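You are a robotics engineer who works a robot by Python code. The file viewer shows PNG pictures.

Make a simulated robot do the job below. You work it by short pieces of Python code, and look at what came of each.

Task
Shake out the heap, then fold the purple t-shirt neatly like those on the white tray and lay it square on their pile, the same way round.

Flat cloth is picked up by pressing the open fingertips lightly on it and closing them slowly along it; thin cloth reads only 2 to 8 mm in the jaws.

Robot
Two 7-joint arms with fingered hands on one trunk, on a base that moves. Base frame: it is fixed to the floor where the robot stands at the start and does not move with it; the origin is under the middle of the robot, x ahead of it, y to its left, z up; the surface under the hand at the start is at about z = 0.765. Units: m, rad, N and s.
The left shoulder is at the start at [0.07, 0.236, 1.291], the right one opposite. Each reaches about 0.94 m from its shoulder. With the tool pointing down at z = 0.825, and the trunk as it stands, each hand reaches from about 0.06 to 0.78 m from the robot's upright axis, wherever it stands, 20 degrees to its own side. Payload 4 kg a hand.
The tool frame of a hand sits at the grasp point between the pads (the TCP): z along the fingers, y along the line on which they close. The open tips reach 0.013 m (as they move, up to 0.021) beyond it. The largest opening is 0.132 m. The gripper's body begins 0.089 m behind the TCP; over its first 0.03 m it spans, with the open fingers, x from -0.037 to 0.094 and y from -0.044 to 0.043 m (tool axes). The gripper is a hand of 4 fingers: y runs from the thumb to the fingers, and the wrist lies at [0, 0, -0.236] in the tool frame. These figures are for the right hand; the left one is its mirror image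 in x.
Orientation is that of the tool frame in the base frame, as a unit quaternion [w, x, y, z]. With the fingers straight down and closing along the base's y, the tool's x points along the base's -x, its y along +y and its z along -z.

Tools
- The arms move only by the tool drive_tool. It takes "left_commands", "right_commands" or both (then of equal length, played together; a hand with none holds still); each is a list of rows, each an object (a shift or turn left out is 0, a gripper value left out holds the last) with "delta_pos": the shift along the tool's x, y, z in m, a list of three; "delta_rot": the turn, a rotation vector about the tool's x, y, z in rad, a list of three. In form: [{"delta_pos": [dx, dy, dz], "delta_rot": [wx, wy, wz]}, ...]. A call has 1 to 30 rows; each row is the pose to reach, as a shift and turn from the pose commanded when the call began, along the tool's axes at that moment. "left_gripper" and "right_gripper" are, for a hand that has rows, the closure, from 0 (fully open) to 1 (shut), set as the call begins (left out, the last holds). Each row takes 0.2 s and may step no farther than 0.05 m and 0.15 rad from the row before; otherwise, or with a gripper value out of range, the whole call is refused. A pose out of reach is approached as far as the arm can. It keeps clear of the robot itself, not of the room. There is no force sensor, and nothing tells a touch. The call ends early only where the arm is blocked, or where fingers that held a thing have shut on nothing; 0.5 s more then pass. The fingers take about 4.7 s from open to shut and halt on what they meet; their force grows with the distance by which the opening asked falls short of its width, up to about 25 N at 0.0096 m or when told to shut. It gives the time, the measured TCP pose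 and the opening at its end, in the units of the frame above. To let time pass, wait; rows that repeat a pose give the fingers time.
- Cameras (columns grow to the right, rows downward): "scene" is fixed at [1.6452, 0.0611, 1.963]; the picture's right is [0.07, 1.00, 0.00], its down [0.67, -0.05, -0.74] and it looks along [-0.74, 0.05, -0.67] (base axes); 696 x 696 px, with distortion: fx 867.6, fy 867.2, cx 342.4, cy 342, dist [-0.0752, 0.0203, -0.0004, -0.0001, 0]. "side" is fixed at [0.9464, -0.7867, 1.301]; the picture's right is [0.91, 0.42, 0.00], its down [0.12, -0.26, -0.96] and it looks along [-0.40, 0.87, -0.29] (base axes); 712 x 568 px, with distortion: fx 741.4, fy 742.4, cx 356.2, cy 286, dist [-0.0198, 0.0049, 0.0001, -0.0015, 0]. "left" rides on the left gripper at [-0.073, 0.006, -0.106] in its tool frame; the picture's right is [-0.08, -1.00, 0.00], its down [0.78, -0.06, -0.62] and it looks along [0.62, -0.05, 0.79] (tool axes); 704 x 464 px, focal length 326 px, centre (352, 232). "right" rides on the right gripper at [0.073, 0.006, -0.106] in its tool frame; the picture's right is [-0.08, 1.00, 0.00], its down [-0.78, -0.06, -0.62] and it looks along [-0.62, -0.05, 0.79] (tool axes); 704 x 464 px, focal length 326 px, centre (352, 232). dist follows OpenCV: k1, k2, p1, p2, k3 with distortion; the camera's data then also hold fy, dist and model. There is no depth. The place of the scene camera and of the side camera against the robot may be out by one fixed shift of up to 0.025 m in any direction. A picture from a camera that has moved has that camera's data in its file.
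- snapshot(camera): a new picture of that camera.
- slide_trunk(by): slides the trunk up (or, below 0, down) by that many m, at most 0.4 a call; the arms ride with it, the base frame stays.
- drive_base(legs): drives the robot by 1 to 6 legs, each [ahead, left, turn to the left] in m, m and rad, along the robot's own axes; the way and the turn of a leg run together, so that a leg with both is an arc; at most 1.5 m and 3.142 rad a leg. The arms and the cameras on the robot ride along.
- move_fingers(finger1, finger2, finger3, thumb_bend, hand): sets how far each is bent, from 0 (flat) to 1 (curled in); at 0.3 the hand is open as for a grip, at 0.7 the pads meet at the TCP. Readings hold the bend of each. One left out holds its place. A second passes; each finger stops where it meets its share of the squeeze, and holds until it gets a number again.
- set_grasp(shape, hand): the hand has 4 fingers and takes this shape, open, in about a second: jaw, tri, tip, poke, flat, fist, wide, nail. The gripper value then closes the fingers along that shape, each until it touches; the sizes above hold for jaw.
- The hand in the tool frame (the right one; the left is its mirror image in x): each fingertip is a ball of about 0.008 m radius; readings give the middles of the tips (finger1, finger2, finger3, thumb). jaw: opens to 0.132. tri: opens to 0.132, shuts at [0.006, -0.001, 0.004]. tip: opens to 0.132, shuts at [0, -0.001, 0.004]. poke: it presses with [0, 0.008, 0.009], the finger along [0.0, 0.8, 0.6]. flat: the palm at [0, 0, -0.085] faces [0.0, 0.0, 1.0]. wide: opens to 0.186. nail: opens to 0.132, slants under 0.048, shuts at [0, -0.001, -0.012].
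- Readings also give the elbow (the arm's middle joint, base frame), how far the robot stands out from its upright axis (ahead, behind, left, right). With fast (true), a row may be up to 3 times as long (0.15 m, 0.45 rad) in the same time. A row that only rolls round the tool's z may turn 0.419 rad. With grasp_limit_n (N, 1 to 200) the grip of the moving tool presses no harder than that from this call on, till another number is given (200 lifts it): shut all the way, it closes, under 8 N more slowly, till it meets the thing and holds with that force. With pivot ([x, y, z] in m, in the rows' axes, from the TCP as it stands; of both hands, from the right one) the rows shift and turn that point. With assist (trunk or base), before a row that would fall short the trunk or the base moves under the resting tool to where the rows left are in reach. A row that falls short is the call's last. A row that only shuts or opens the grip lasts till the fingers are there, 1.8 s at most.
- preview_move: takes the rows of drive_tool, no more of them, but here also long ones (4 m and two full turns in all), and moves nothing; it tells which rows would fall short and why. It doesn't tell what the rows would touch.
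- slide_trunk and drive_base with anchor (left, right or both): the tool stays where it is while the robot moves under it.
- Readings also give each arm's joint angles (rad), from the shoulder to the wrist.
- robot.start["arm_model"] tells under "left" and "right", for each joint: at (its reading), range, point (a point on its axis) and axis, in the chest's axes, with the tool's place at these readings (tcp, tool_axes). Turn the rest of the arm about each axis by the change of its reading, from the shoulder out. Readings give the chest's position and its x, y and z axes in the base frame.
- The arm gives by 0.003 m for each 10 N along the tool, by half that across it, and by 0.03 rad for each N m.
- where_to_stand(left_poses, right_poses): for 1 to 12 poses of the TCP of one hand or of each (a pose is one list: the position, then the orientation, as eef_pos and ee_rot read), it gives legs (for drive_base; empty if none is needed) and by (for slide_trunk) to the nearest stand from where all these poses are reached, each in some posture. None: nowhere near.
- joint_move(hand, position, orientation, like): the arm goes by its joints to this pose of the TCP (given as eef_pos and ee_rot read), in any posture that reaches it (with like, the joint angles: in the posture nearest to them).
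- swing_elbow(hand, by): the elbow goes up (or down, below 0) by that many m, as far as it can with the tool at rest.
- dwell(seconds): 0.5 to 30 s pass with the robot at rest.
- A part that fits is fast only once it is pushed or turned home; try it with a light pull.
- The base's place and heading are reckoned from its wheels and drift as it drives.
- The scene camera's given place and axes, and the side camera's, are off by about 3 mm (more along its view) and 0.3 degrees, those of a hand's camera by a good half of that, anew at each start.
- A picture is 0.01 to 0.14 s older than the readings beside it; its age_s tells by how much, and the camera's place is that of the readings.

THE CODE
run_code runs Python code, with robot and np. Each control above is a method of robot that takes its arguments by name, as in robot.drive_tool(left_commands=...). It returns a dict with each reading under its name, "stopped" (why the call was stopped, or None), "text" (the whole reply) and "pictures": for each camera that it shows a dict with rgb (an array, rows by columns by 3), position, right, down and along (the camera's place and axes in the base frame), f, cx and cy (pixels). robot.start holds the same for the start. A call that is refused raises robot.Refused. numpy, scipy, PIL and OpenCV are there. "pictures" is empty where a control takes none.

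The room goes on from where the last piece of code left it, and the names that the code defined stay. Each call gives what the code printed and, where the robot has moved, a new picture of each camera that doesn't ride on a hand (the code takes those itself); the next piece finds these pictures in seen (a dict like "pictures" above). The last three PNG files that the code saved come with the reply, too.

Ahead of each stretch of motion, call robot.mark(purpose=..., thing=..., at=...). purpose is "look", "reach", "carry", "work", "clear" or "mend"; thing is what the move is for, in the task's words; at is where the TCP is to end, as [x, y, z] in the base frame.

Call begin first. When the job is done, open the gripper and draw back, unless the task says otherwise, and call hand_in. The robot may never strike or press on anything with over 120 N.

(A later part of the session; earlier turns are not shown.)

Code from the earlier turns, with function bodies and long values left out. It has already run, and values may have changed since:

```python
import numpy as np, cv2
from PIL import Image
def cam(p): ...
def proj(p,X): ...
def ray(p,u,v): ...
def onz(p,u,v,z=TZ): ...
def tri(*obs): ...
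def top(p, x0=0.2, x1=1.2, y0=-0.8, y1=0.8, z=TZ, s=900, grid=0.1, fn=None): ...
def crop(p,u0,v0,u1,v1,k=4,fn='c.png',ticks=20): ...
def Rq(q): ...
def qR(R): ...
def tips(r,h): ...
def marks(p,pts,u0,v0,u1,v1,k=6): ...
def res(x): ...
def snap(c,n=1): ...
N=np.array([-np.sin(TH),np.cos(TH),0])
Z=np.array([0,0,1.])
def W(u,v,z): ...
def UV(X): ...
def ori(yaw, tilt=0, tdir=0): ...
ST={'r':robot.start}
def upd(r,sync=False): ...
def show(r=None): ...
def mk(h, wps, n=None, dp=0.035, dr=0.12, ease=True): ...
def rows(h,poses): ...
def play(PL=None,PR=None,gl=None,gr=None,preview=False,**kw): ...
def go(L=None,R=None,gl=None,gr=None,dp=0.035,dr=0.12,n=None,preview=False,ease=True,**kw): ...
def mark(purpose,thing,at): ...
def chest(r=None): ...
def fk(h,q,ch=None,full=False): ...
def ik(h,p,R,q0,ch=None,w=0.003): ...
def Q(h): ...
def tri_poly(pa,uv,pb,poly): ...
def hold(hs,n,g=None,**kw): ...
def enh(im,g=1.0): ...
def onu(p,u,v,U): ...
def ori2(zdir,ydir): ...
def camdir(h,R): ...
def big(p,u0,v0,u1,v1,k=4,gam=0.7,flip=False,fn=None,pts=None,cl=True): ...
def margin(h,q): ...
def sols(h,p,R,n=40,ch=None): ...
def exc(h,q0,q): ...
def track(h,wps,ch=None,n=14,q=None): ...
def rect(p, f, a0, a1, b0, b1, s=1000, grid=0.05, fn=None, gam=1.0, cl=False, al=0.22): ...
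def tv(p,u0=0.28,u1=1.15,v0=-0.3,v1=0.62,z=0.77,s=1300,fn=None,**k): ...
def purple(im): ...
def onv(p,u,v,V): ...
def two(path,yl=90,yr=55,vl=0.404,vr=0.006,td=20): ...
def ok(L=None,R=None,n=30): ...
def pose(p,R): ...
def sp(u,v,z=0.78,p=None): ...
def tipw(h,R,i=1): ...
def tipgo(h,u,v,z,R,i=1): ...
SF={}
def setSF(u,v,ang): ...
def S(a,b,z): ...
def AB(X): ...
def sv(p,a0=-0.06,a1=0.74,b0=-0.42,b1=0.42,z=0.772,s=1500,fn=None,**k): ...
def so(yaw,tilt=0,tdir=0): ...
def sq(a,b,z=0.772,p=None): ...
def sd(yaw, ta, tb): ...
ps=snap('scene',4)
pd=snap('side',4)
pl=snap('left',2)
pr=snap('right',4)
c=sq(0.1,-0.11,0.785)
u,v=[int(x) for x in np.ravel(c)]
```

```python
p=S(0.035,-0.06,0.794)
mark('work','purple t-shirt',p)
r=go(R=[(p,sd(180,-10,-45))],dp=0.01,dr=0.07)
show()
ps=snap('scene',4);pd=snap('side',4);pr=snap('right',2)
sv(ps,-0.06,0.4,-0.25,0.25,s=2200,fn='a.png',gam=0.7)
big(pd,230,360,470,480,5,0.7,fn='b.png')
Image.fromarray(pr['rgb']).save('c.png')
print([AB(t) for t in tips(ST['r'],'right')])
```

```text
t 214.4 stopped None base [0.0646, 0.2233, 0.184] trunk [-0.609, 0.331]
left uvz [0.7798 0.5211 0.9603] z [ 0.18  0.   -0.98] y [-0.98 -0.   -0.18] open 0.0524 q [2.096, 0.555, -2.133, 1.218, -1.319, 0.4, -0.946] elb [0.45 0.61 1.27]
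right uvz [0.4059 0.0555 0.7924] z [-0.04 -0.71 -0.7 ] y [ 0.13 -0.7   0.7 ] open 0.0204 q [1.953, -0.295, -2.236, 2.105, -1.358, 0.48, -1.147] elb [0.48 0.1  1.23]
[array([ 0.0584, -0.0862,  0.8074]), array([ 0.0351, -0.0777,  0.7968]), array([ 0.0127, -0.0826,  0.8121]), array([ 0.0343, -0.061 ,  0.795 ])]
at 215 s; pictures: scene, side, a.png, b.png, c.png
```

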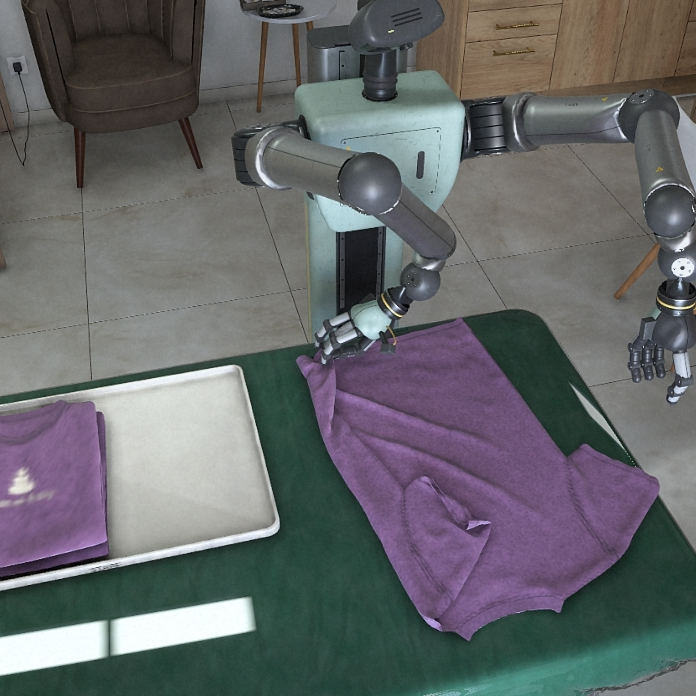

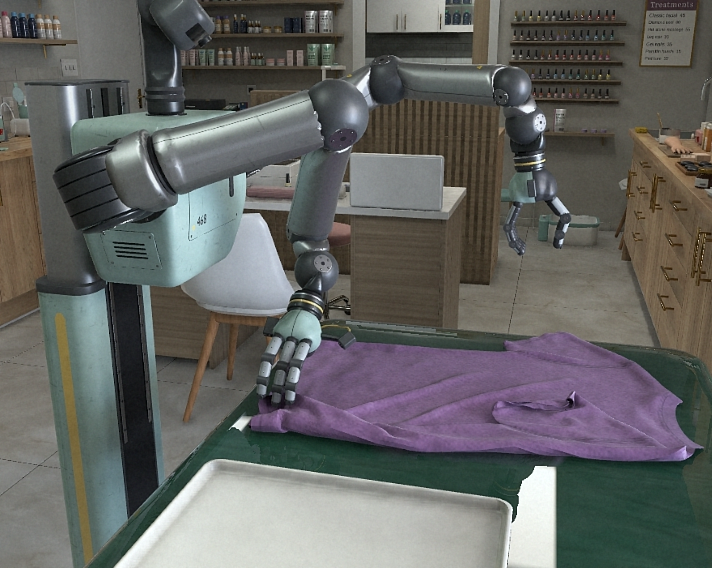

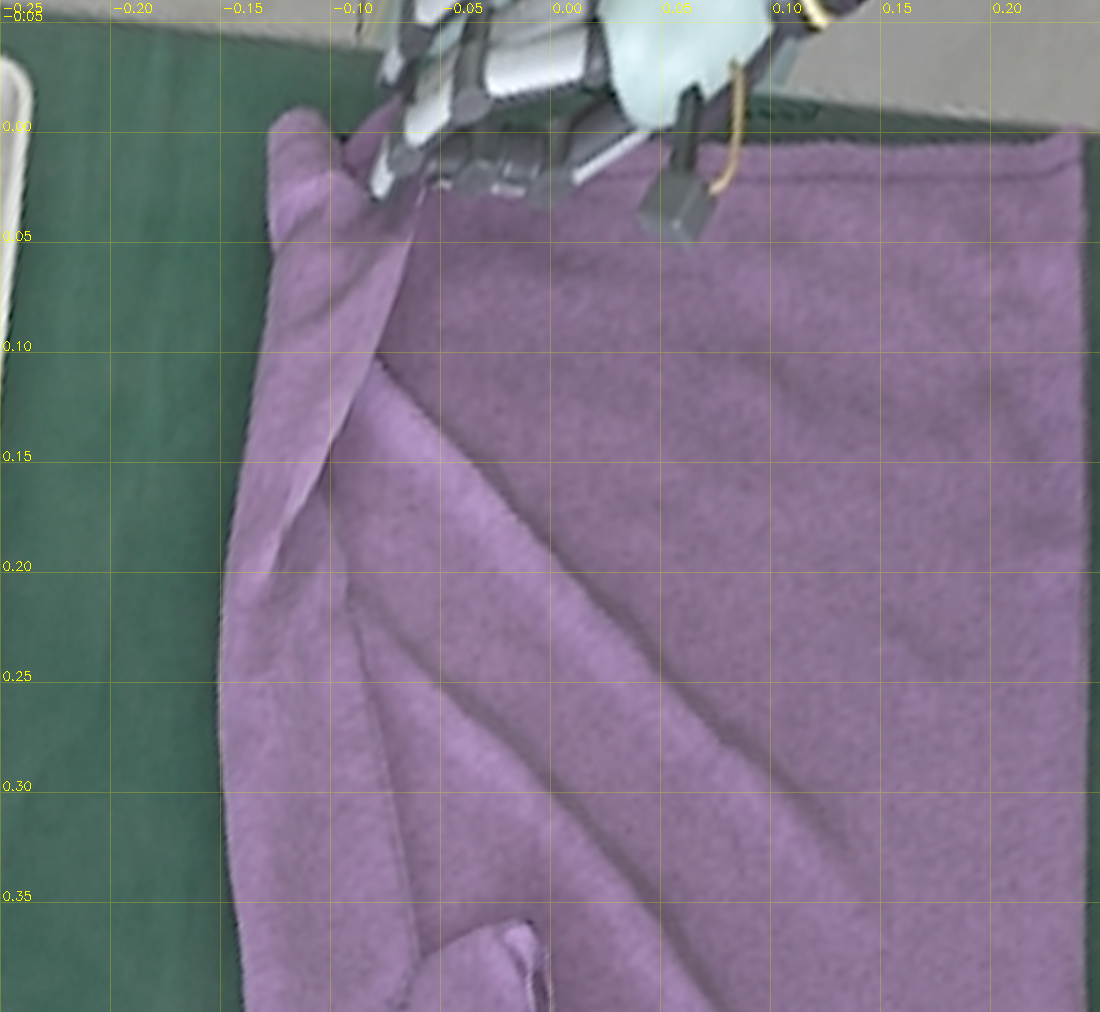

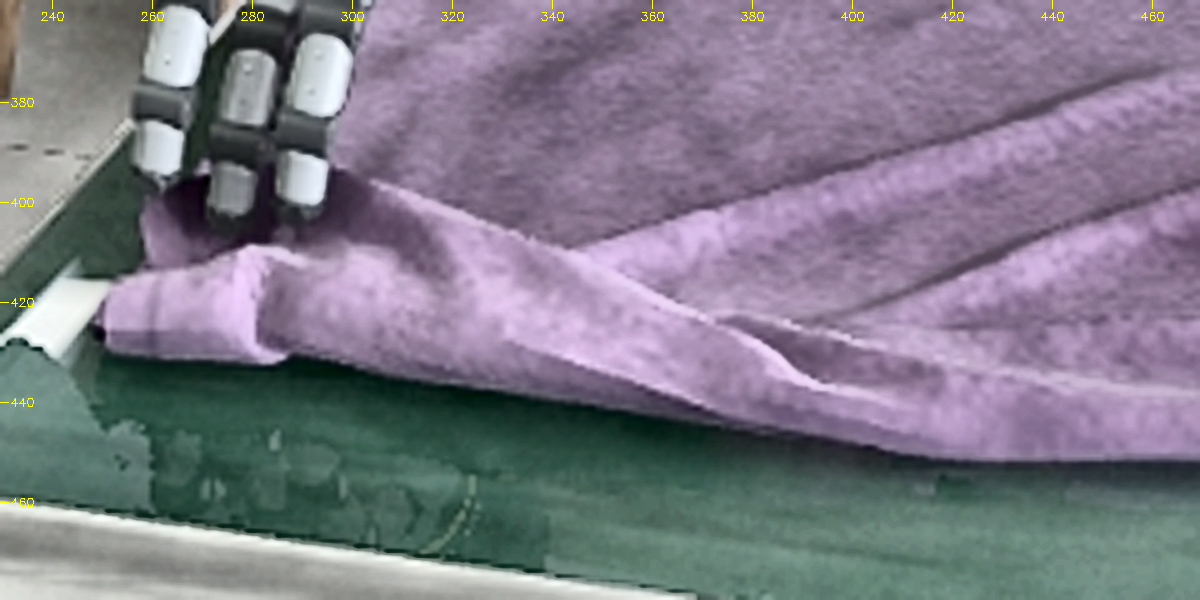

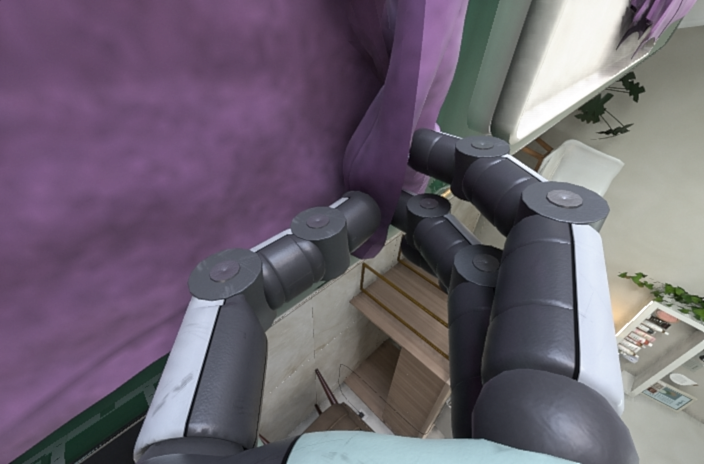

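```python
R0=sd(180,-10,-45)
wp=[(S(0.035,-0.045,0.815),R0),(S(0.04,-0.06,0.88),sd(180,-10,-30)),(S(0.08,-0.25,0.97),sd(180,-5,0))]
print(ok(R=wp))
mark('clear','purple t-shirt',wp[-1][0])
r=robot.move_fingers(finger1=0.53,finger2=0.53,finger3=0.53,thumb_bend=0.65,hand='right');upd(r)
print([AB(t) for t in tips(ST['r'],'right')])
pr=snap('right',2);Image.fromarray(pr['rgb']).save('c.png')
r=go(R=wp[:2],dp=0.02,dr=0.1)
show()
ps=snap('scene',4);pd=snap('side',4);pr2=snap('right',2)
sv(ps,-0.06,0.4,-0.25,0.25,s=2200,fn='a.png',gam=0.7)
big(pd,230,360,470,480,5,0.7,fn='b.png')
Image.fromarray(np.vstack([pr['rgb'],pr2['rgb']])).save('c.png')
```

```text
True
[array([ 0.0588, -0.0905,  0.8114]), array([ 0.0365, -0.0886,  0.8128]), array([ 0.0128, -0.0878,  0.8171]), array([ 0.0329, -0.0508,  0.7777])]
t 217.5 stopped None base [0.0646, 0.2233, 0.184] trunk [-0.609, 0.331]
left uvz [0.7797 0.5211 0.9603] z [ 0.18  0.   -0.98] y [-0.98 -0.   -0.18] open 0.0524 q [2.096, 0.557, -2.133, 1.216, -1.319, 0.4, -0.946] elb [0.45 0.61 1.27]
right uvz [0.4104 0.0565 0.8785] z [-0.08 -0.51 -0.86] y [ 0.14 -0.86  0.49] open 0.0428 q [2.299, 0.014, -2.107, 2.332, -1.166, 0.586, -1.222] elb [ 0.44 -0.    1.35]
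at 218 s; pictures: scene, side, a.png, b.png, c.png
```

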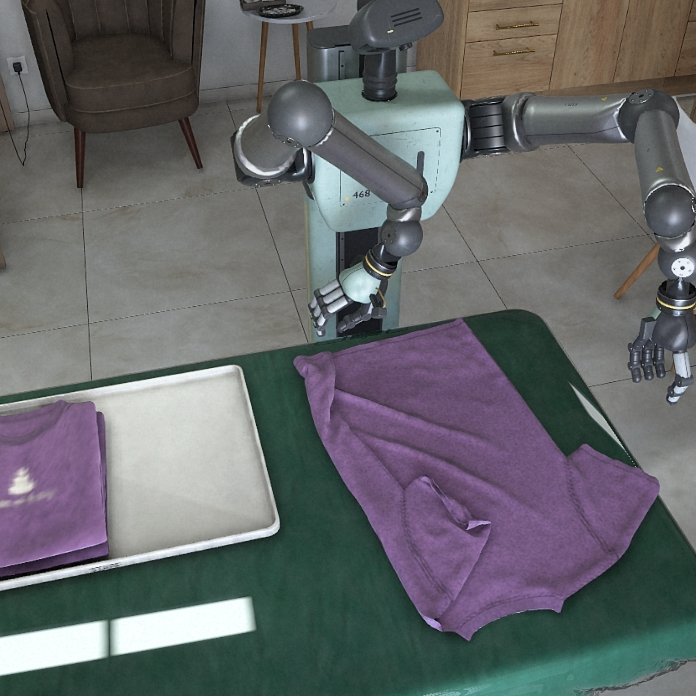

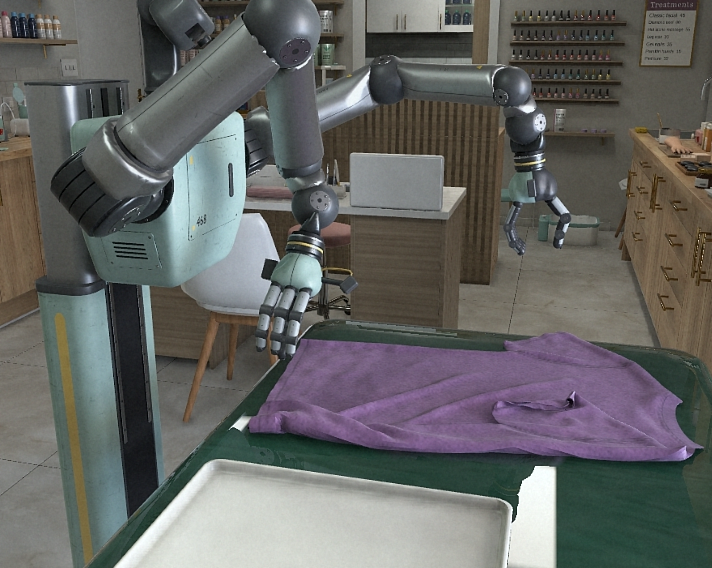

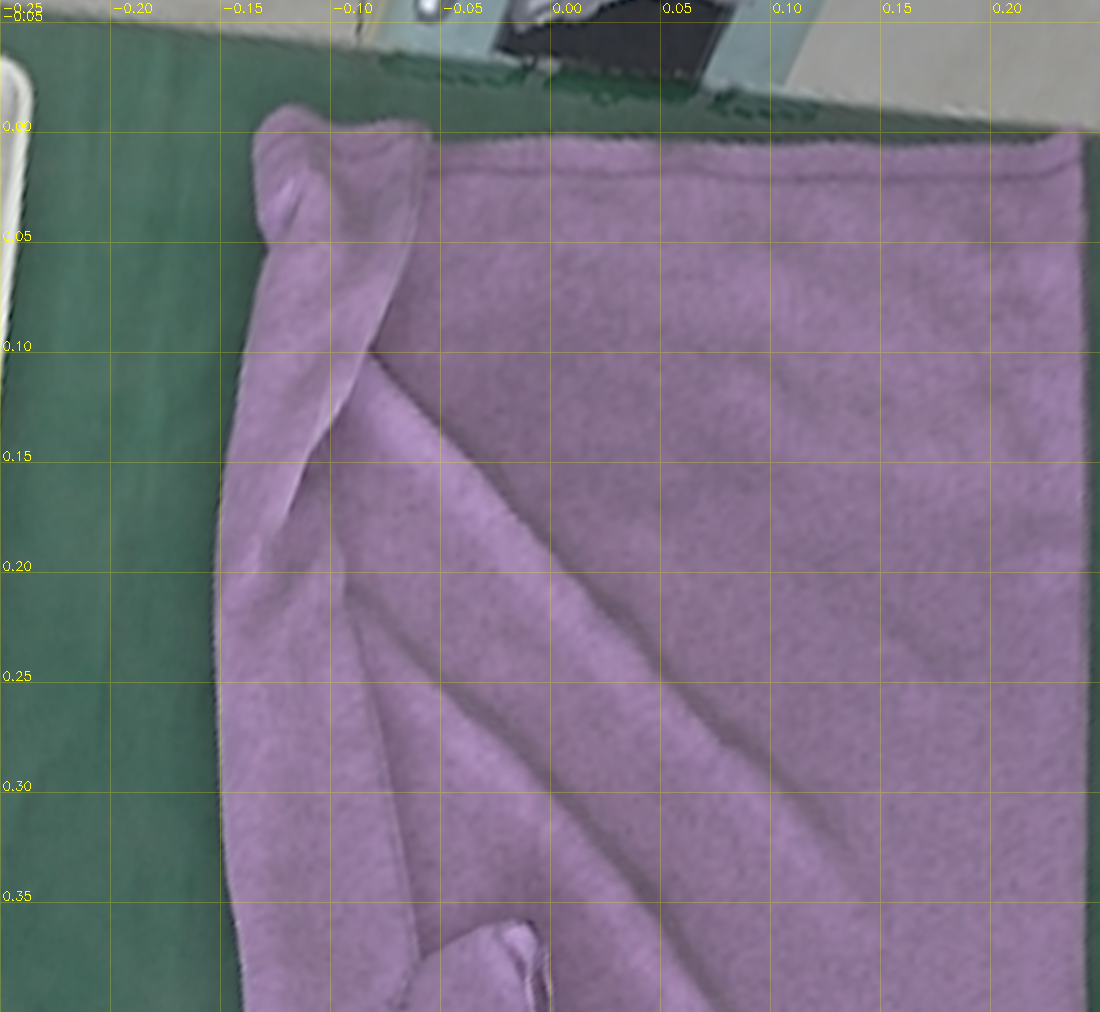

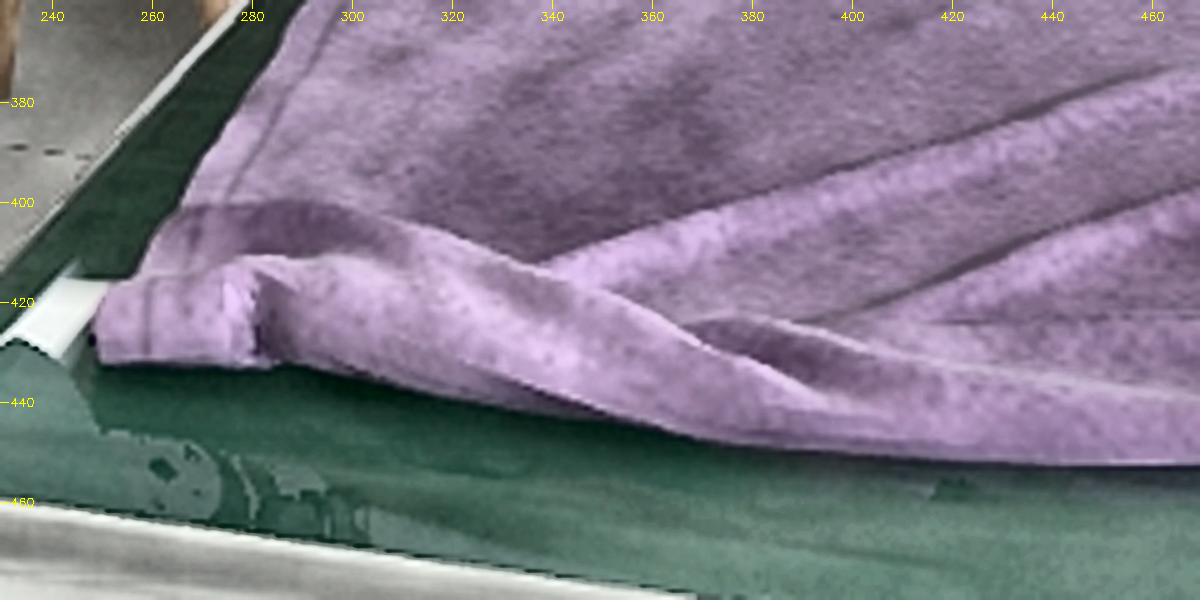

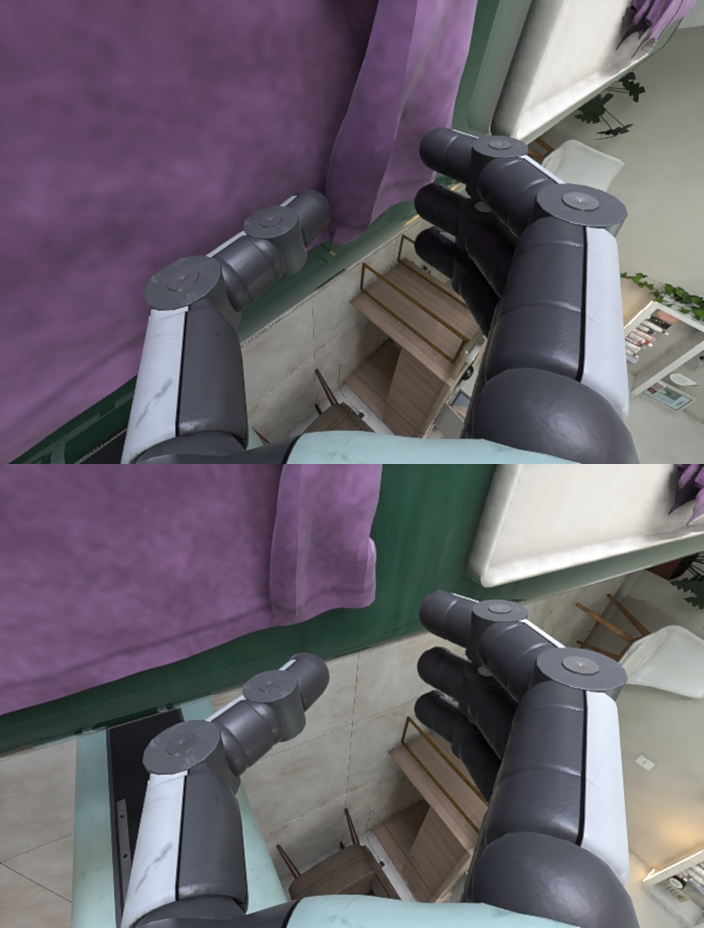

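```python
print(UV(S(0.03,0.235,0.78)),UV(S(0.5,0.335,0.78)),UV(S(0.5,-0.04,0.8)))
for yaw in [180,135,90]:
  for ta,tb in [(-10,0),(-20,0),(0,0),(-10,10),(-10,20)]:
    Rr=sd(yaw,ta,tb)
    print(yaw,ta,tb,ok(R=[(S(0.03,0.235,0.85),Rr),(S(0.03,0.235,0.78),Rr)]))
print([j['range'] for j in robot.start['arm_model']['right']['joints']] if 'joints' in robot.start['arm_model']['right'] else robot.start['arm_model']['right'])
```

```text
[0.3651 0.3479 0.78  ] [0.8194 0.5044 0.78  ] [0.8651 0.1322 0.8   ]
180 -10 0 True
180 -20 0 True
180 0 0 True
180 -10 10 True
180 -10 20 True
135 -10 0 True
135 -20 0 True
135 0 0 True
135 -10 10 True
135 -10 20 True
90 -10 0 True
90 -20 0 True
90 0 0 True
90 -10 10 True
90 -10 20 True
{'at': [2.06804, 0.4688, -1.81863, 1.94308, -1.39522, 0.40073, 1.44967], 'range': [[-1.15192, 2.96706], [-0.40143, 2.56563], [-2.56563, 2.56563], [0.03491, 2.51327], [-1.46608, 1.46608], [-2.00713, 2.00713], [-3.00197, 3.00197]], 'point': [[0.0655, -0.1634, 0.0004], [0.0655, -0.2367, 0.0003], [0.1471, -0.2838, 0.0449], [0.3531, -0.3666, 0.1488], [0.433, -0.0982, 0.1166], [0.4639, -0.1017, 0.0446], [0.4643, -0.1017, -0.0104]], 'axis': [[0.0, -1.0, -0.0009], [0.4801, 0.0008, -0.8772], [0.7826, -0.4522, 0.4279], [-0.3682, 0.218, 0.9038], [0.9116, -0.1066, 0.3971], [0.1158, 0.9933, 0.0009], [0.0077, 0.0, -1.0]], 'slides': [False, False, False, False, False, False, False], 'tcp': [0.4657, -0.1017, -0.1918], 'tool_axes': [[-1.0, -0.005, -0.0077], [-0.005, 1.0, 0.0], [0.0077, 0.0, -1.0]]}
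at 218 s; pictures: scene, side
```

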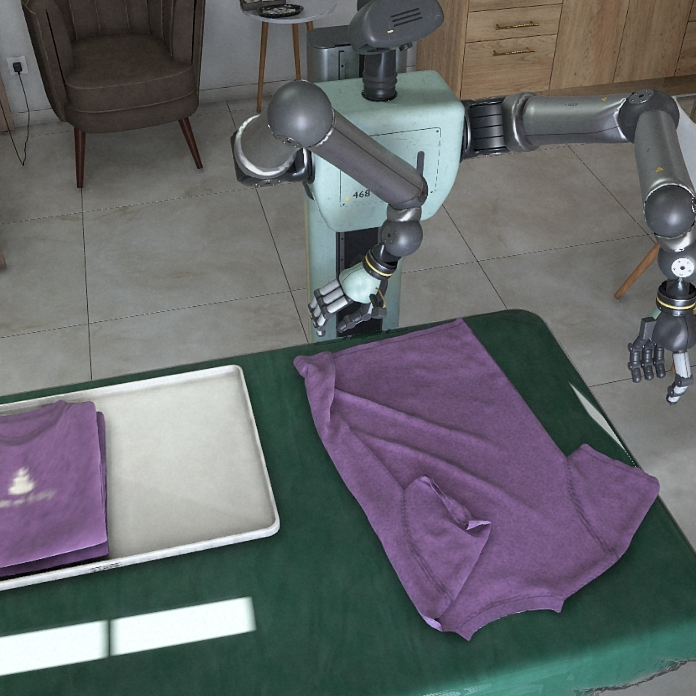

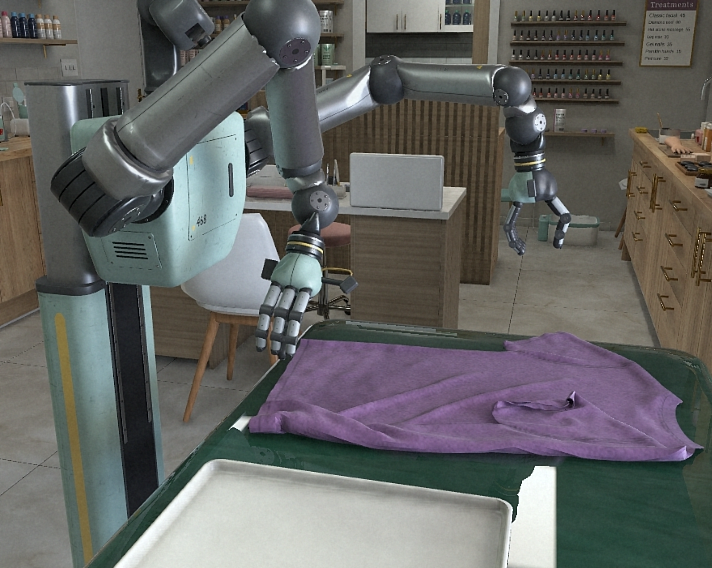

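```python
def arc(a,bs,be,b0,Rz,zs,ze,th):
    t=np.radians(th)
    b=b0+((bs-b0) if th<=90 else (b0-be))*np.cos(t)
    return S(a,b,zs+Rz*np.sin(t)+(ze-zs)*max(0,(th-90)/90))
def Lp(th,yaw=34):
    ta=np.interp(th,[0,30,90,180],[0,3,18,38]);tb=np.interp(th,[0,90,180],[0,-5,-5])
    return (arc(0.487,0.338,-0.036,0.132,0.195,0.781,0.808,th),sd(yaw,ta,tb))
def Rp(th):
    ta=np.interp(th,[0,90,180],[0,-5,-5]);tb=np.interp(th,[0,80,180],[0,0,42])
    return (arc(0.035,0.232,0.072,0.132,0.095,0.781,0.794,th),sd(180,ta,tb))
def pv(PL=None,PR=None):
    a={}
    if PL:a['left_commands']=rows('left',PL)
    if PR:a['right_commands']=rows('right',PR)
    t=robot.preview_move(**a)['text'];print(t[:900])
ths=np.linspace(0,180,19)
PL=[(Lp(0)[0]+Z*0.06,Lp(0)[1])]+[Lp(t) for t in ths];PR=[(Rp(0)[0]+Z*0.06,Rp(0)[1])]+[Rp(t) for t in ths]
pv(PL,PR)
pl=snap('left',3);ps=snap('scene',4)
sv(ps,0.35,0.68,0.15,0.42,s=3300,fn='a.png',gam=0.7)
sv(pl,0.35,0.68,0.15,0.42,s=3300,fn='b.png',gam=0.7);
```

```text
every row is in reach
left fingertips at the last pose, as now bent (base frame): [[0.808, 0.32, 0.802], [0.797, 0.303, 0.792], [0.786, 0.286, 0.78], [0.842, 0.257, 0.821]]
right fingertips at the last pose, as now bent (base frame): [[0.379, 0.236, 0.763], [0.358, 0.229, 0.764], [0.336, 0.221, 0.765], [0.347, 0.266, 0.8]]
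at 218 s; pictures: scene, side, a.png, b.png
```

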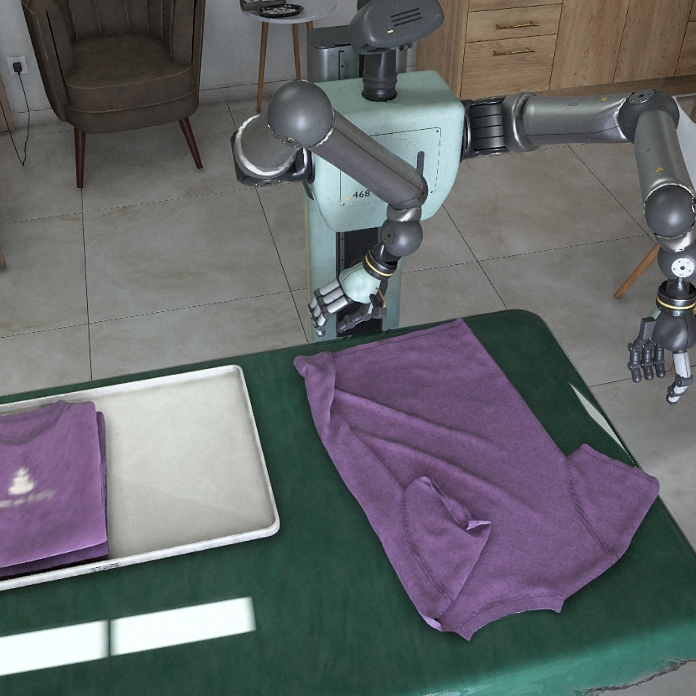

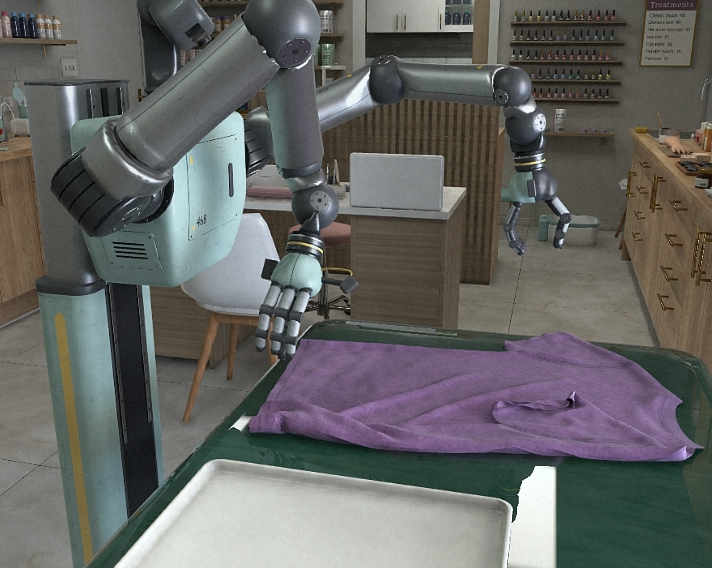

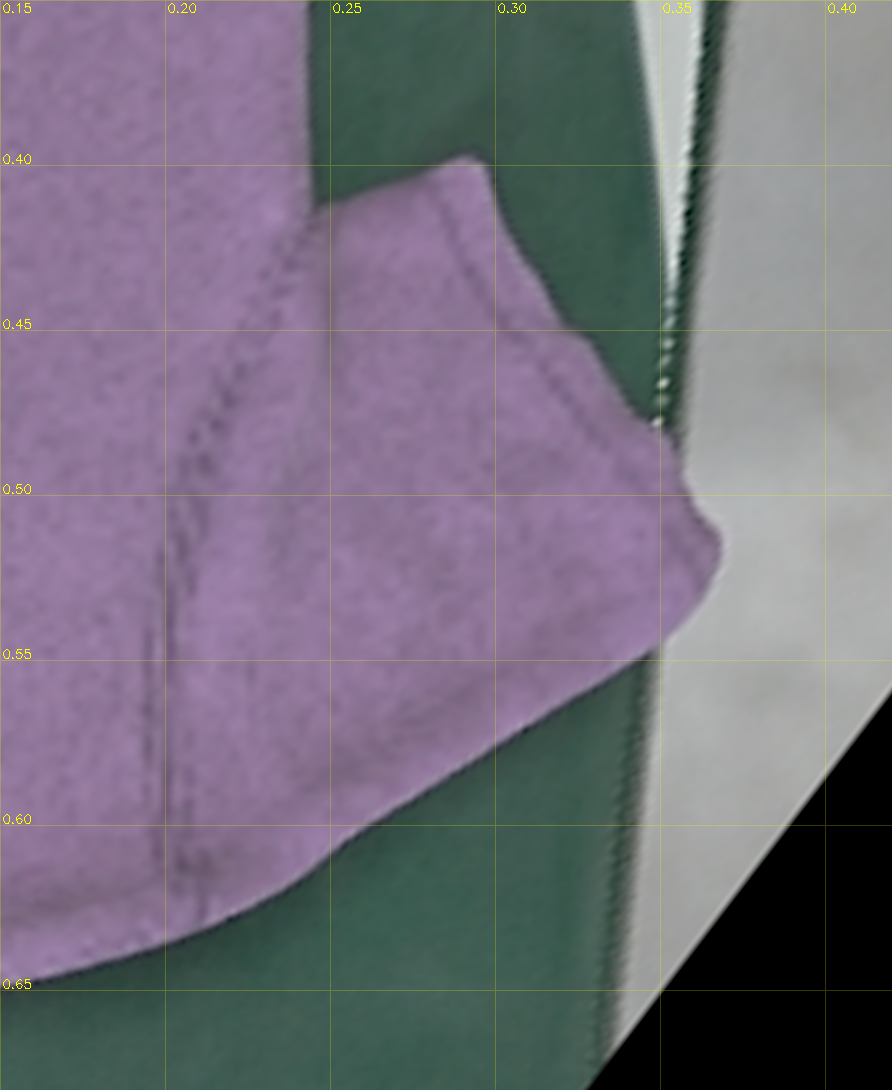

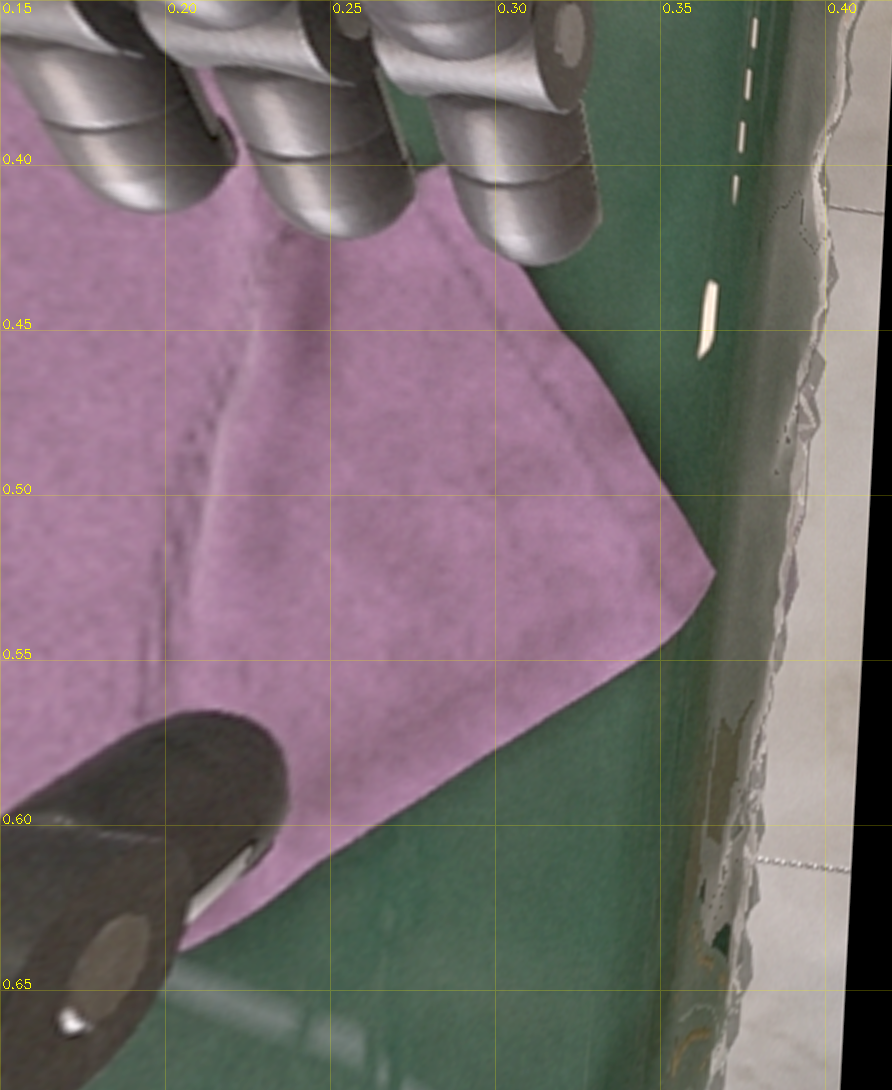

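```python
def Lp(th,yaw=33):
    ta=np.interp(th,[0,30,90,180],[0,3,18,40]);tb=np.interp(th,[0,90,180],[0,-5,-5])
    return (arc(0.503,0.342,-0.04,0.132,0.198,0.781,0.812,th),sd(yaw,ta,tb))
PL=[(Lp(0)[0]+Z*0.06,Lp(0)[1])]+[Lp(t) for t in ths];PR=[(Rp(0)[0]+Z*0.06,Rp(0)[1])]+[Rp(t) for t in ths]
pv(PL,PR)
L=[(Lp(0)[0]+Z*0.08,Lp(0)[1]),(Lp(0)[0]+Z*0.022,Lp(0)[1])]
R=[(Rp(0)[0]+Z*0.07-N*0.03,Rp(0)[1]),(Rp(0)[0]+Z*0.022,Rp(0)[1])]
if ok(L,R):
    mark('reach','purple t-shirt',Lp(0)[0])
    r=go(L,R,gl=0.75,gr=0.75,dp=0.03,dr=0.1)
show()
for h in ['left','right']:print([AB(t) for t in tips(ST['r'],h)])
pl=snap('left',2);pr=snap('right',2);ps=snap('scene',3);pd=snap('side',3)
Image.fromarray(np.vstack([pl['rgb'],pr['rgb']])).save('a.png')
sv(pr,-0.04,0.12,0.14,0.32,s=4000,fn='b.png',gam=0.7)
sv(pl,0.42,0.6,0.26,0.42,s=4000,fn='c.png',gam=0.7);
```

```text
every row is in reach
left fingertips at the last pose, as now bent (base frame): [[0.825, 0.321, 0.807], [0.815, 0.304, 0.796], [0.803, 0.288, 0.784], [0.857, 0.257, 0.825]]
right fingertips at the last pose, as now bent (base frame): [[0.379, 0.236, 0.763], [0.358, 0.229, 0.764], [0.336, 0.221, 0.765], [0.347, 0.266, 0.8]]
t 220.9 stopped None base [0.0646, 0.2233, 0.184] trunk [-0.609, 0.331]
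left uvz [0.8227 0.512  0.8037] z [ 0.  0. -1.] y [-0.64  0.76  0.  ] open 0.0337 q [1.696, 0.159, -2.482, 0.508, -1.161, 0.824, -1.974] elb [0.52 0.48 1.15]
right uvz [0.3701 0.3453 0.8011] z [ 0. -0. -1.] y [ 0.12 -0.99  0.  ] open 0.0337 q [2.077, -0.349, -1.911, 1.984, -0.918, 0.232, -0.929] elb [0.45 0.12 1.27]
[array([0.5096, 0.3758, 0.7989]), array([0.4903, 0.3626, 0.7991]), array([0.4714, 0.3494, 0.7984]), array([0.5185, 0.3201, 0.8014])]
[array([0.0578, 0.2069, 0.797 ]), array([0.0342, 0.2076, 0.7955]), array([0.0119, 0.206 , 0.7962]), array([0.0343, 0.258 , 0.7982])]
at 221 s; pictures: scene, side, a.png, b.png, c.png
```

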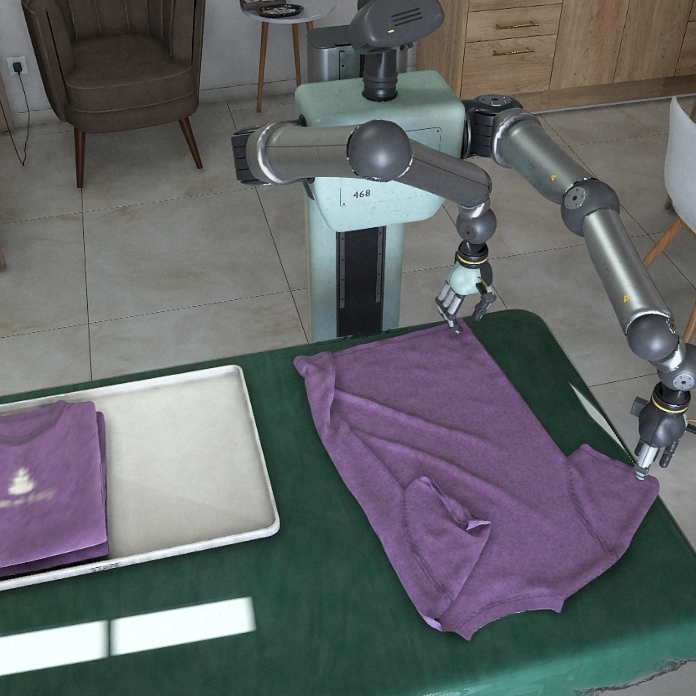

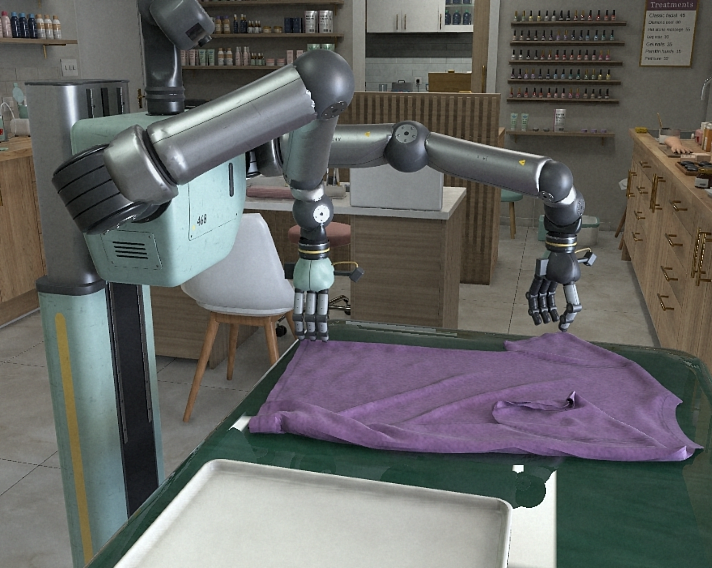

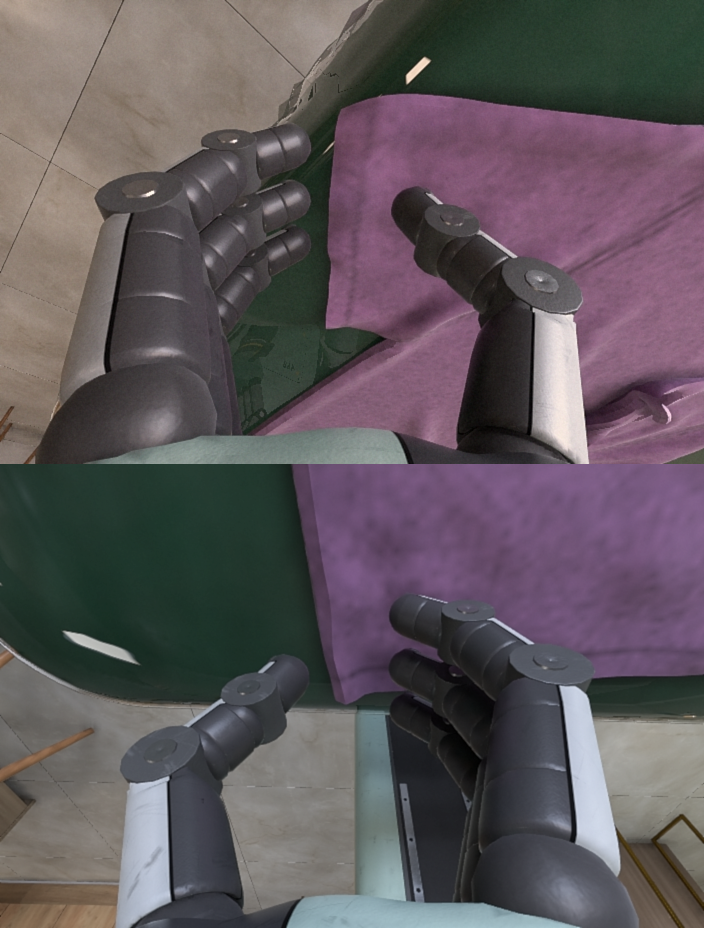

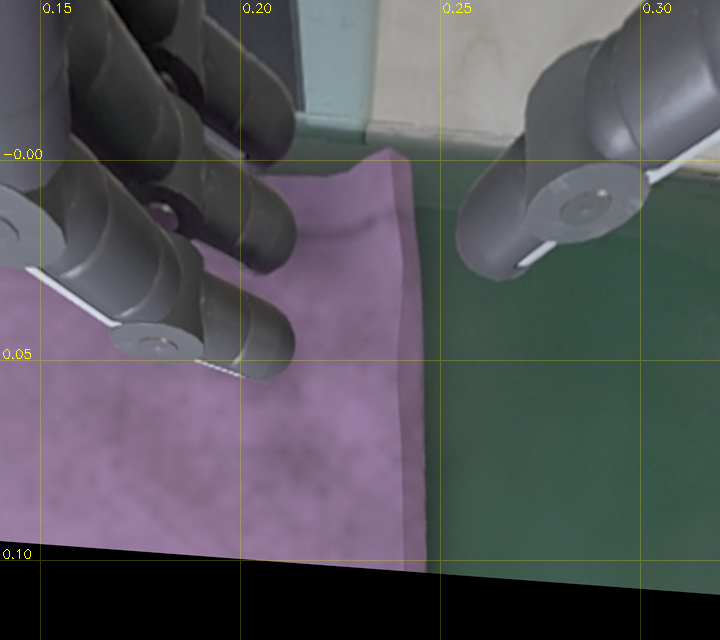

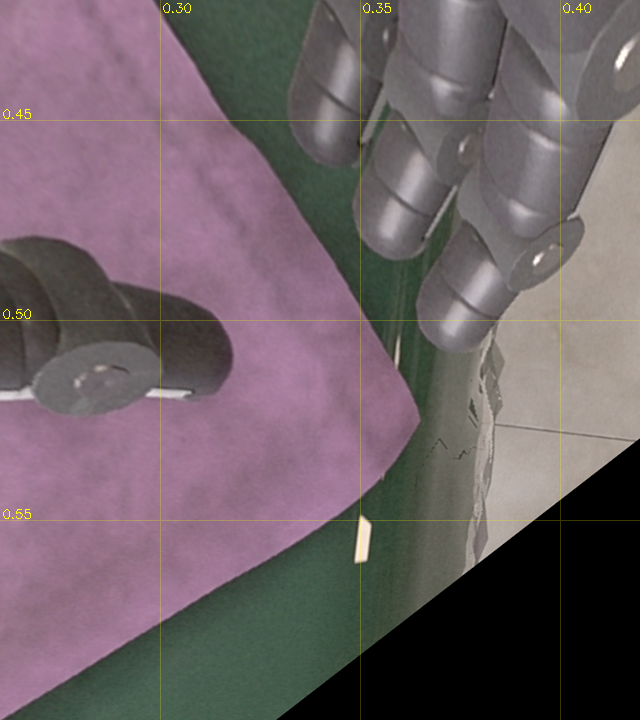

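```python
r=go([(Lp(0)[0]-Z*0.001,Lp(0)[1])],[(Rp(0)[0]+Z*0.0015,Rp(0)[1])],n=4)
for h in ['left','right']:print([AB(t) for t in tips(ST['r'],h)])
r=hold(['left','right'],4,0.9)
for h in ['left','right']:
    r=robot.move_fingers(finger2=0.8,thumb_bend=0.8,hand=h);upd(r)
for h in ['left','right']:print(r[h+'_bend'],r[h+'_opening'],[AB(t) for t in tips(ST['r'],h)])
pl=snap('left',2);pr=snap('right',2)
Image.fromarray(np.vstack([pl['rgb'],pr['rgb']])).save('a.png')
```

```text
[array([0.5104, 0.3765, 0.7764]), array([0.4911, 0.3632, 0.7766]), array([0.4722, 0.3499, 0.7759]), array([0.5192, 0.3218, 0.7783])]
[array([0.0578, 0.2068, 0.7771]), array([0.0342, 0.2074, 0.7756]), array([0.0115, 0.2066, 0.7765]), array([0.0342, 0.2578, 0.7783])]
[0.68, 0.69, 0.69, 0.69] 0.0139 [array([0.5177, 0.3625, 0.7752]), array([0.4982, 0.3498, 0.7764]), array([0.4775, 0.3373, 0.7752]), array([0.5081, 0.3354, 0.7787])]
[0.69, 0.69, 0.69, 0.7] 0.0136 [array([0.0581, 0.2204, 0.7757]), array([0.0356, 0.2201, 0.7781]), array([0.0122, 0.2202, 0.7764]), array([0.035 , 0.237 , 0.7798])]
at 227 s; pictures: scene, side, a.png
```

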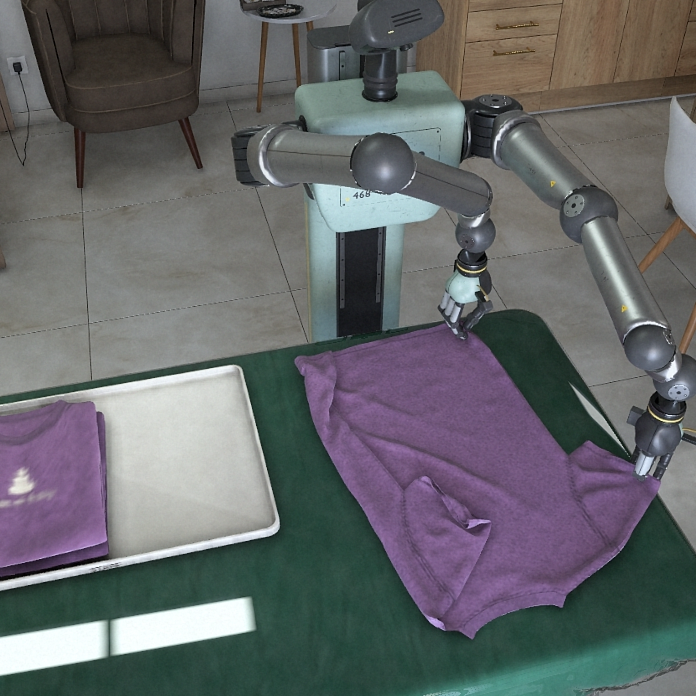

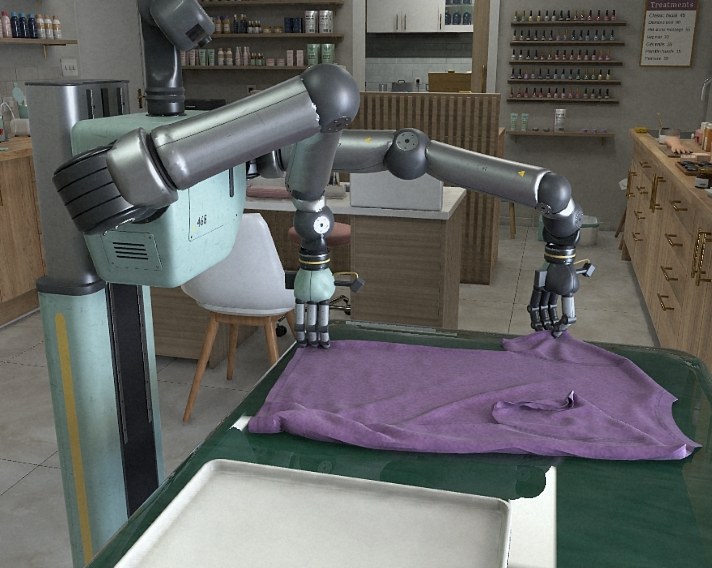

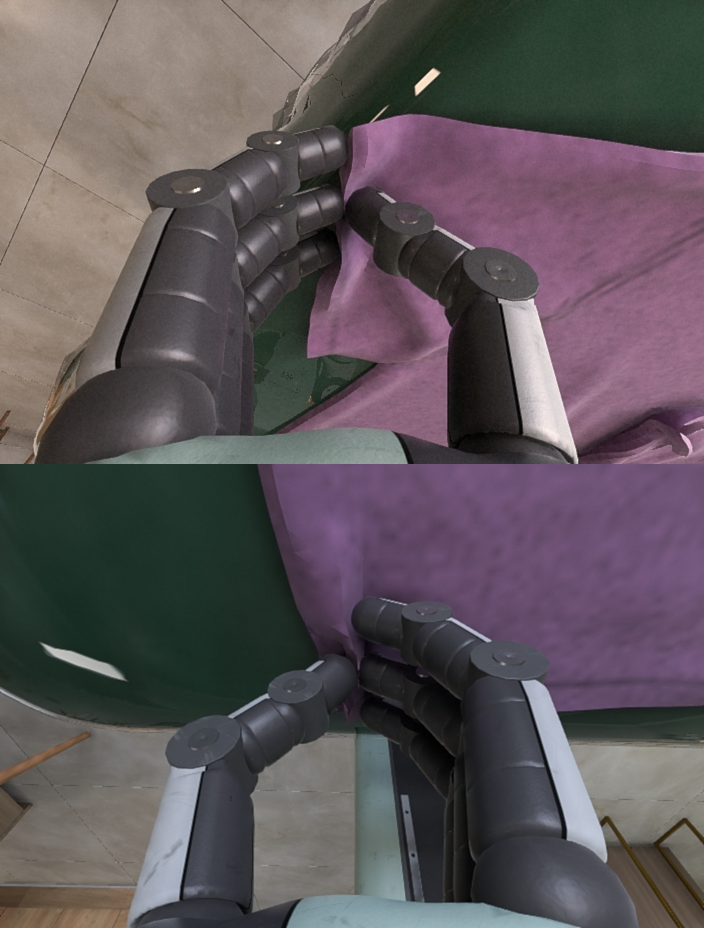

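```python
def Lp(th,yaw=33):
    ta=np.interp(th,[0,30,90,180],[0,3,18,40]);tb=np.interp(th,[0,90,180],[0,-5,-5])
    return (arc(0.503,0.342,-0.03,0.132,0.19,0.781,0.812,th)-SF['B']*0.012*np.sin(np.radians(min(180,2*th))),sd(yaw,ta,tb))
def Rp(th):
    ta=np.interp(th,[0,90,180],[0,-5,-5]);tb=np.interp(th,[0,80,180],[0,0,42])
    return (arc(0.035,0.232,0.08,0.132,0.09,0.782,0.794,th)-SF['B']*0.006*np.sin(np.radians(min(180,2*th))),sd(180,ta,tb))
tt=[2,6,12,19,26,33,40,47,54,61,68,75,81,86,89,90]
mark('work','purple t-shirt',Lp(180)[0])
r=play([Lp(t) for t in tt],[Rp(t) for t in tt])
show()
pl=snap('left',2);pr=snap('right',2);ps=snap('scene',3)
Image.fromarray(np.vstack([pl['rgb'],pr['rgb']])).save('a.png')
sv(ps,fn='b.png',gam=0.7);
```

```text
t 231.0 stopped None base [0.0646, 0.2233, 0.184] trunk [-0.609, 0.331]
left uvz [0.8471 0.303  0.9722] z [ 0.31 -0.05 -0.95] y [-0.6   0.76 -0.24] open 0.0136 q [1.995, 0.12, -2.03, 0.948, -1.218, 0.372, -1.573] elb [0.49 0.46 1.26]
right uvz [0.3823 0.2458 0.8698] z [-0.09  0.06 -0.99] y [ 0.12 -0.99 -0.07] open 0.0133 q [2.129, 0.089, -1.84, 2.285, -0.939, 0.318, -1.028] elb [ 0.47 -0.03  1.31]
at 231 s; pictures: scene, side, a.png, b.png
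```

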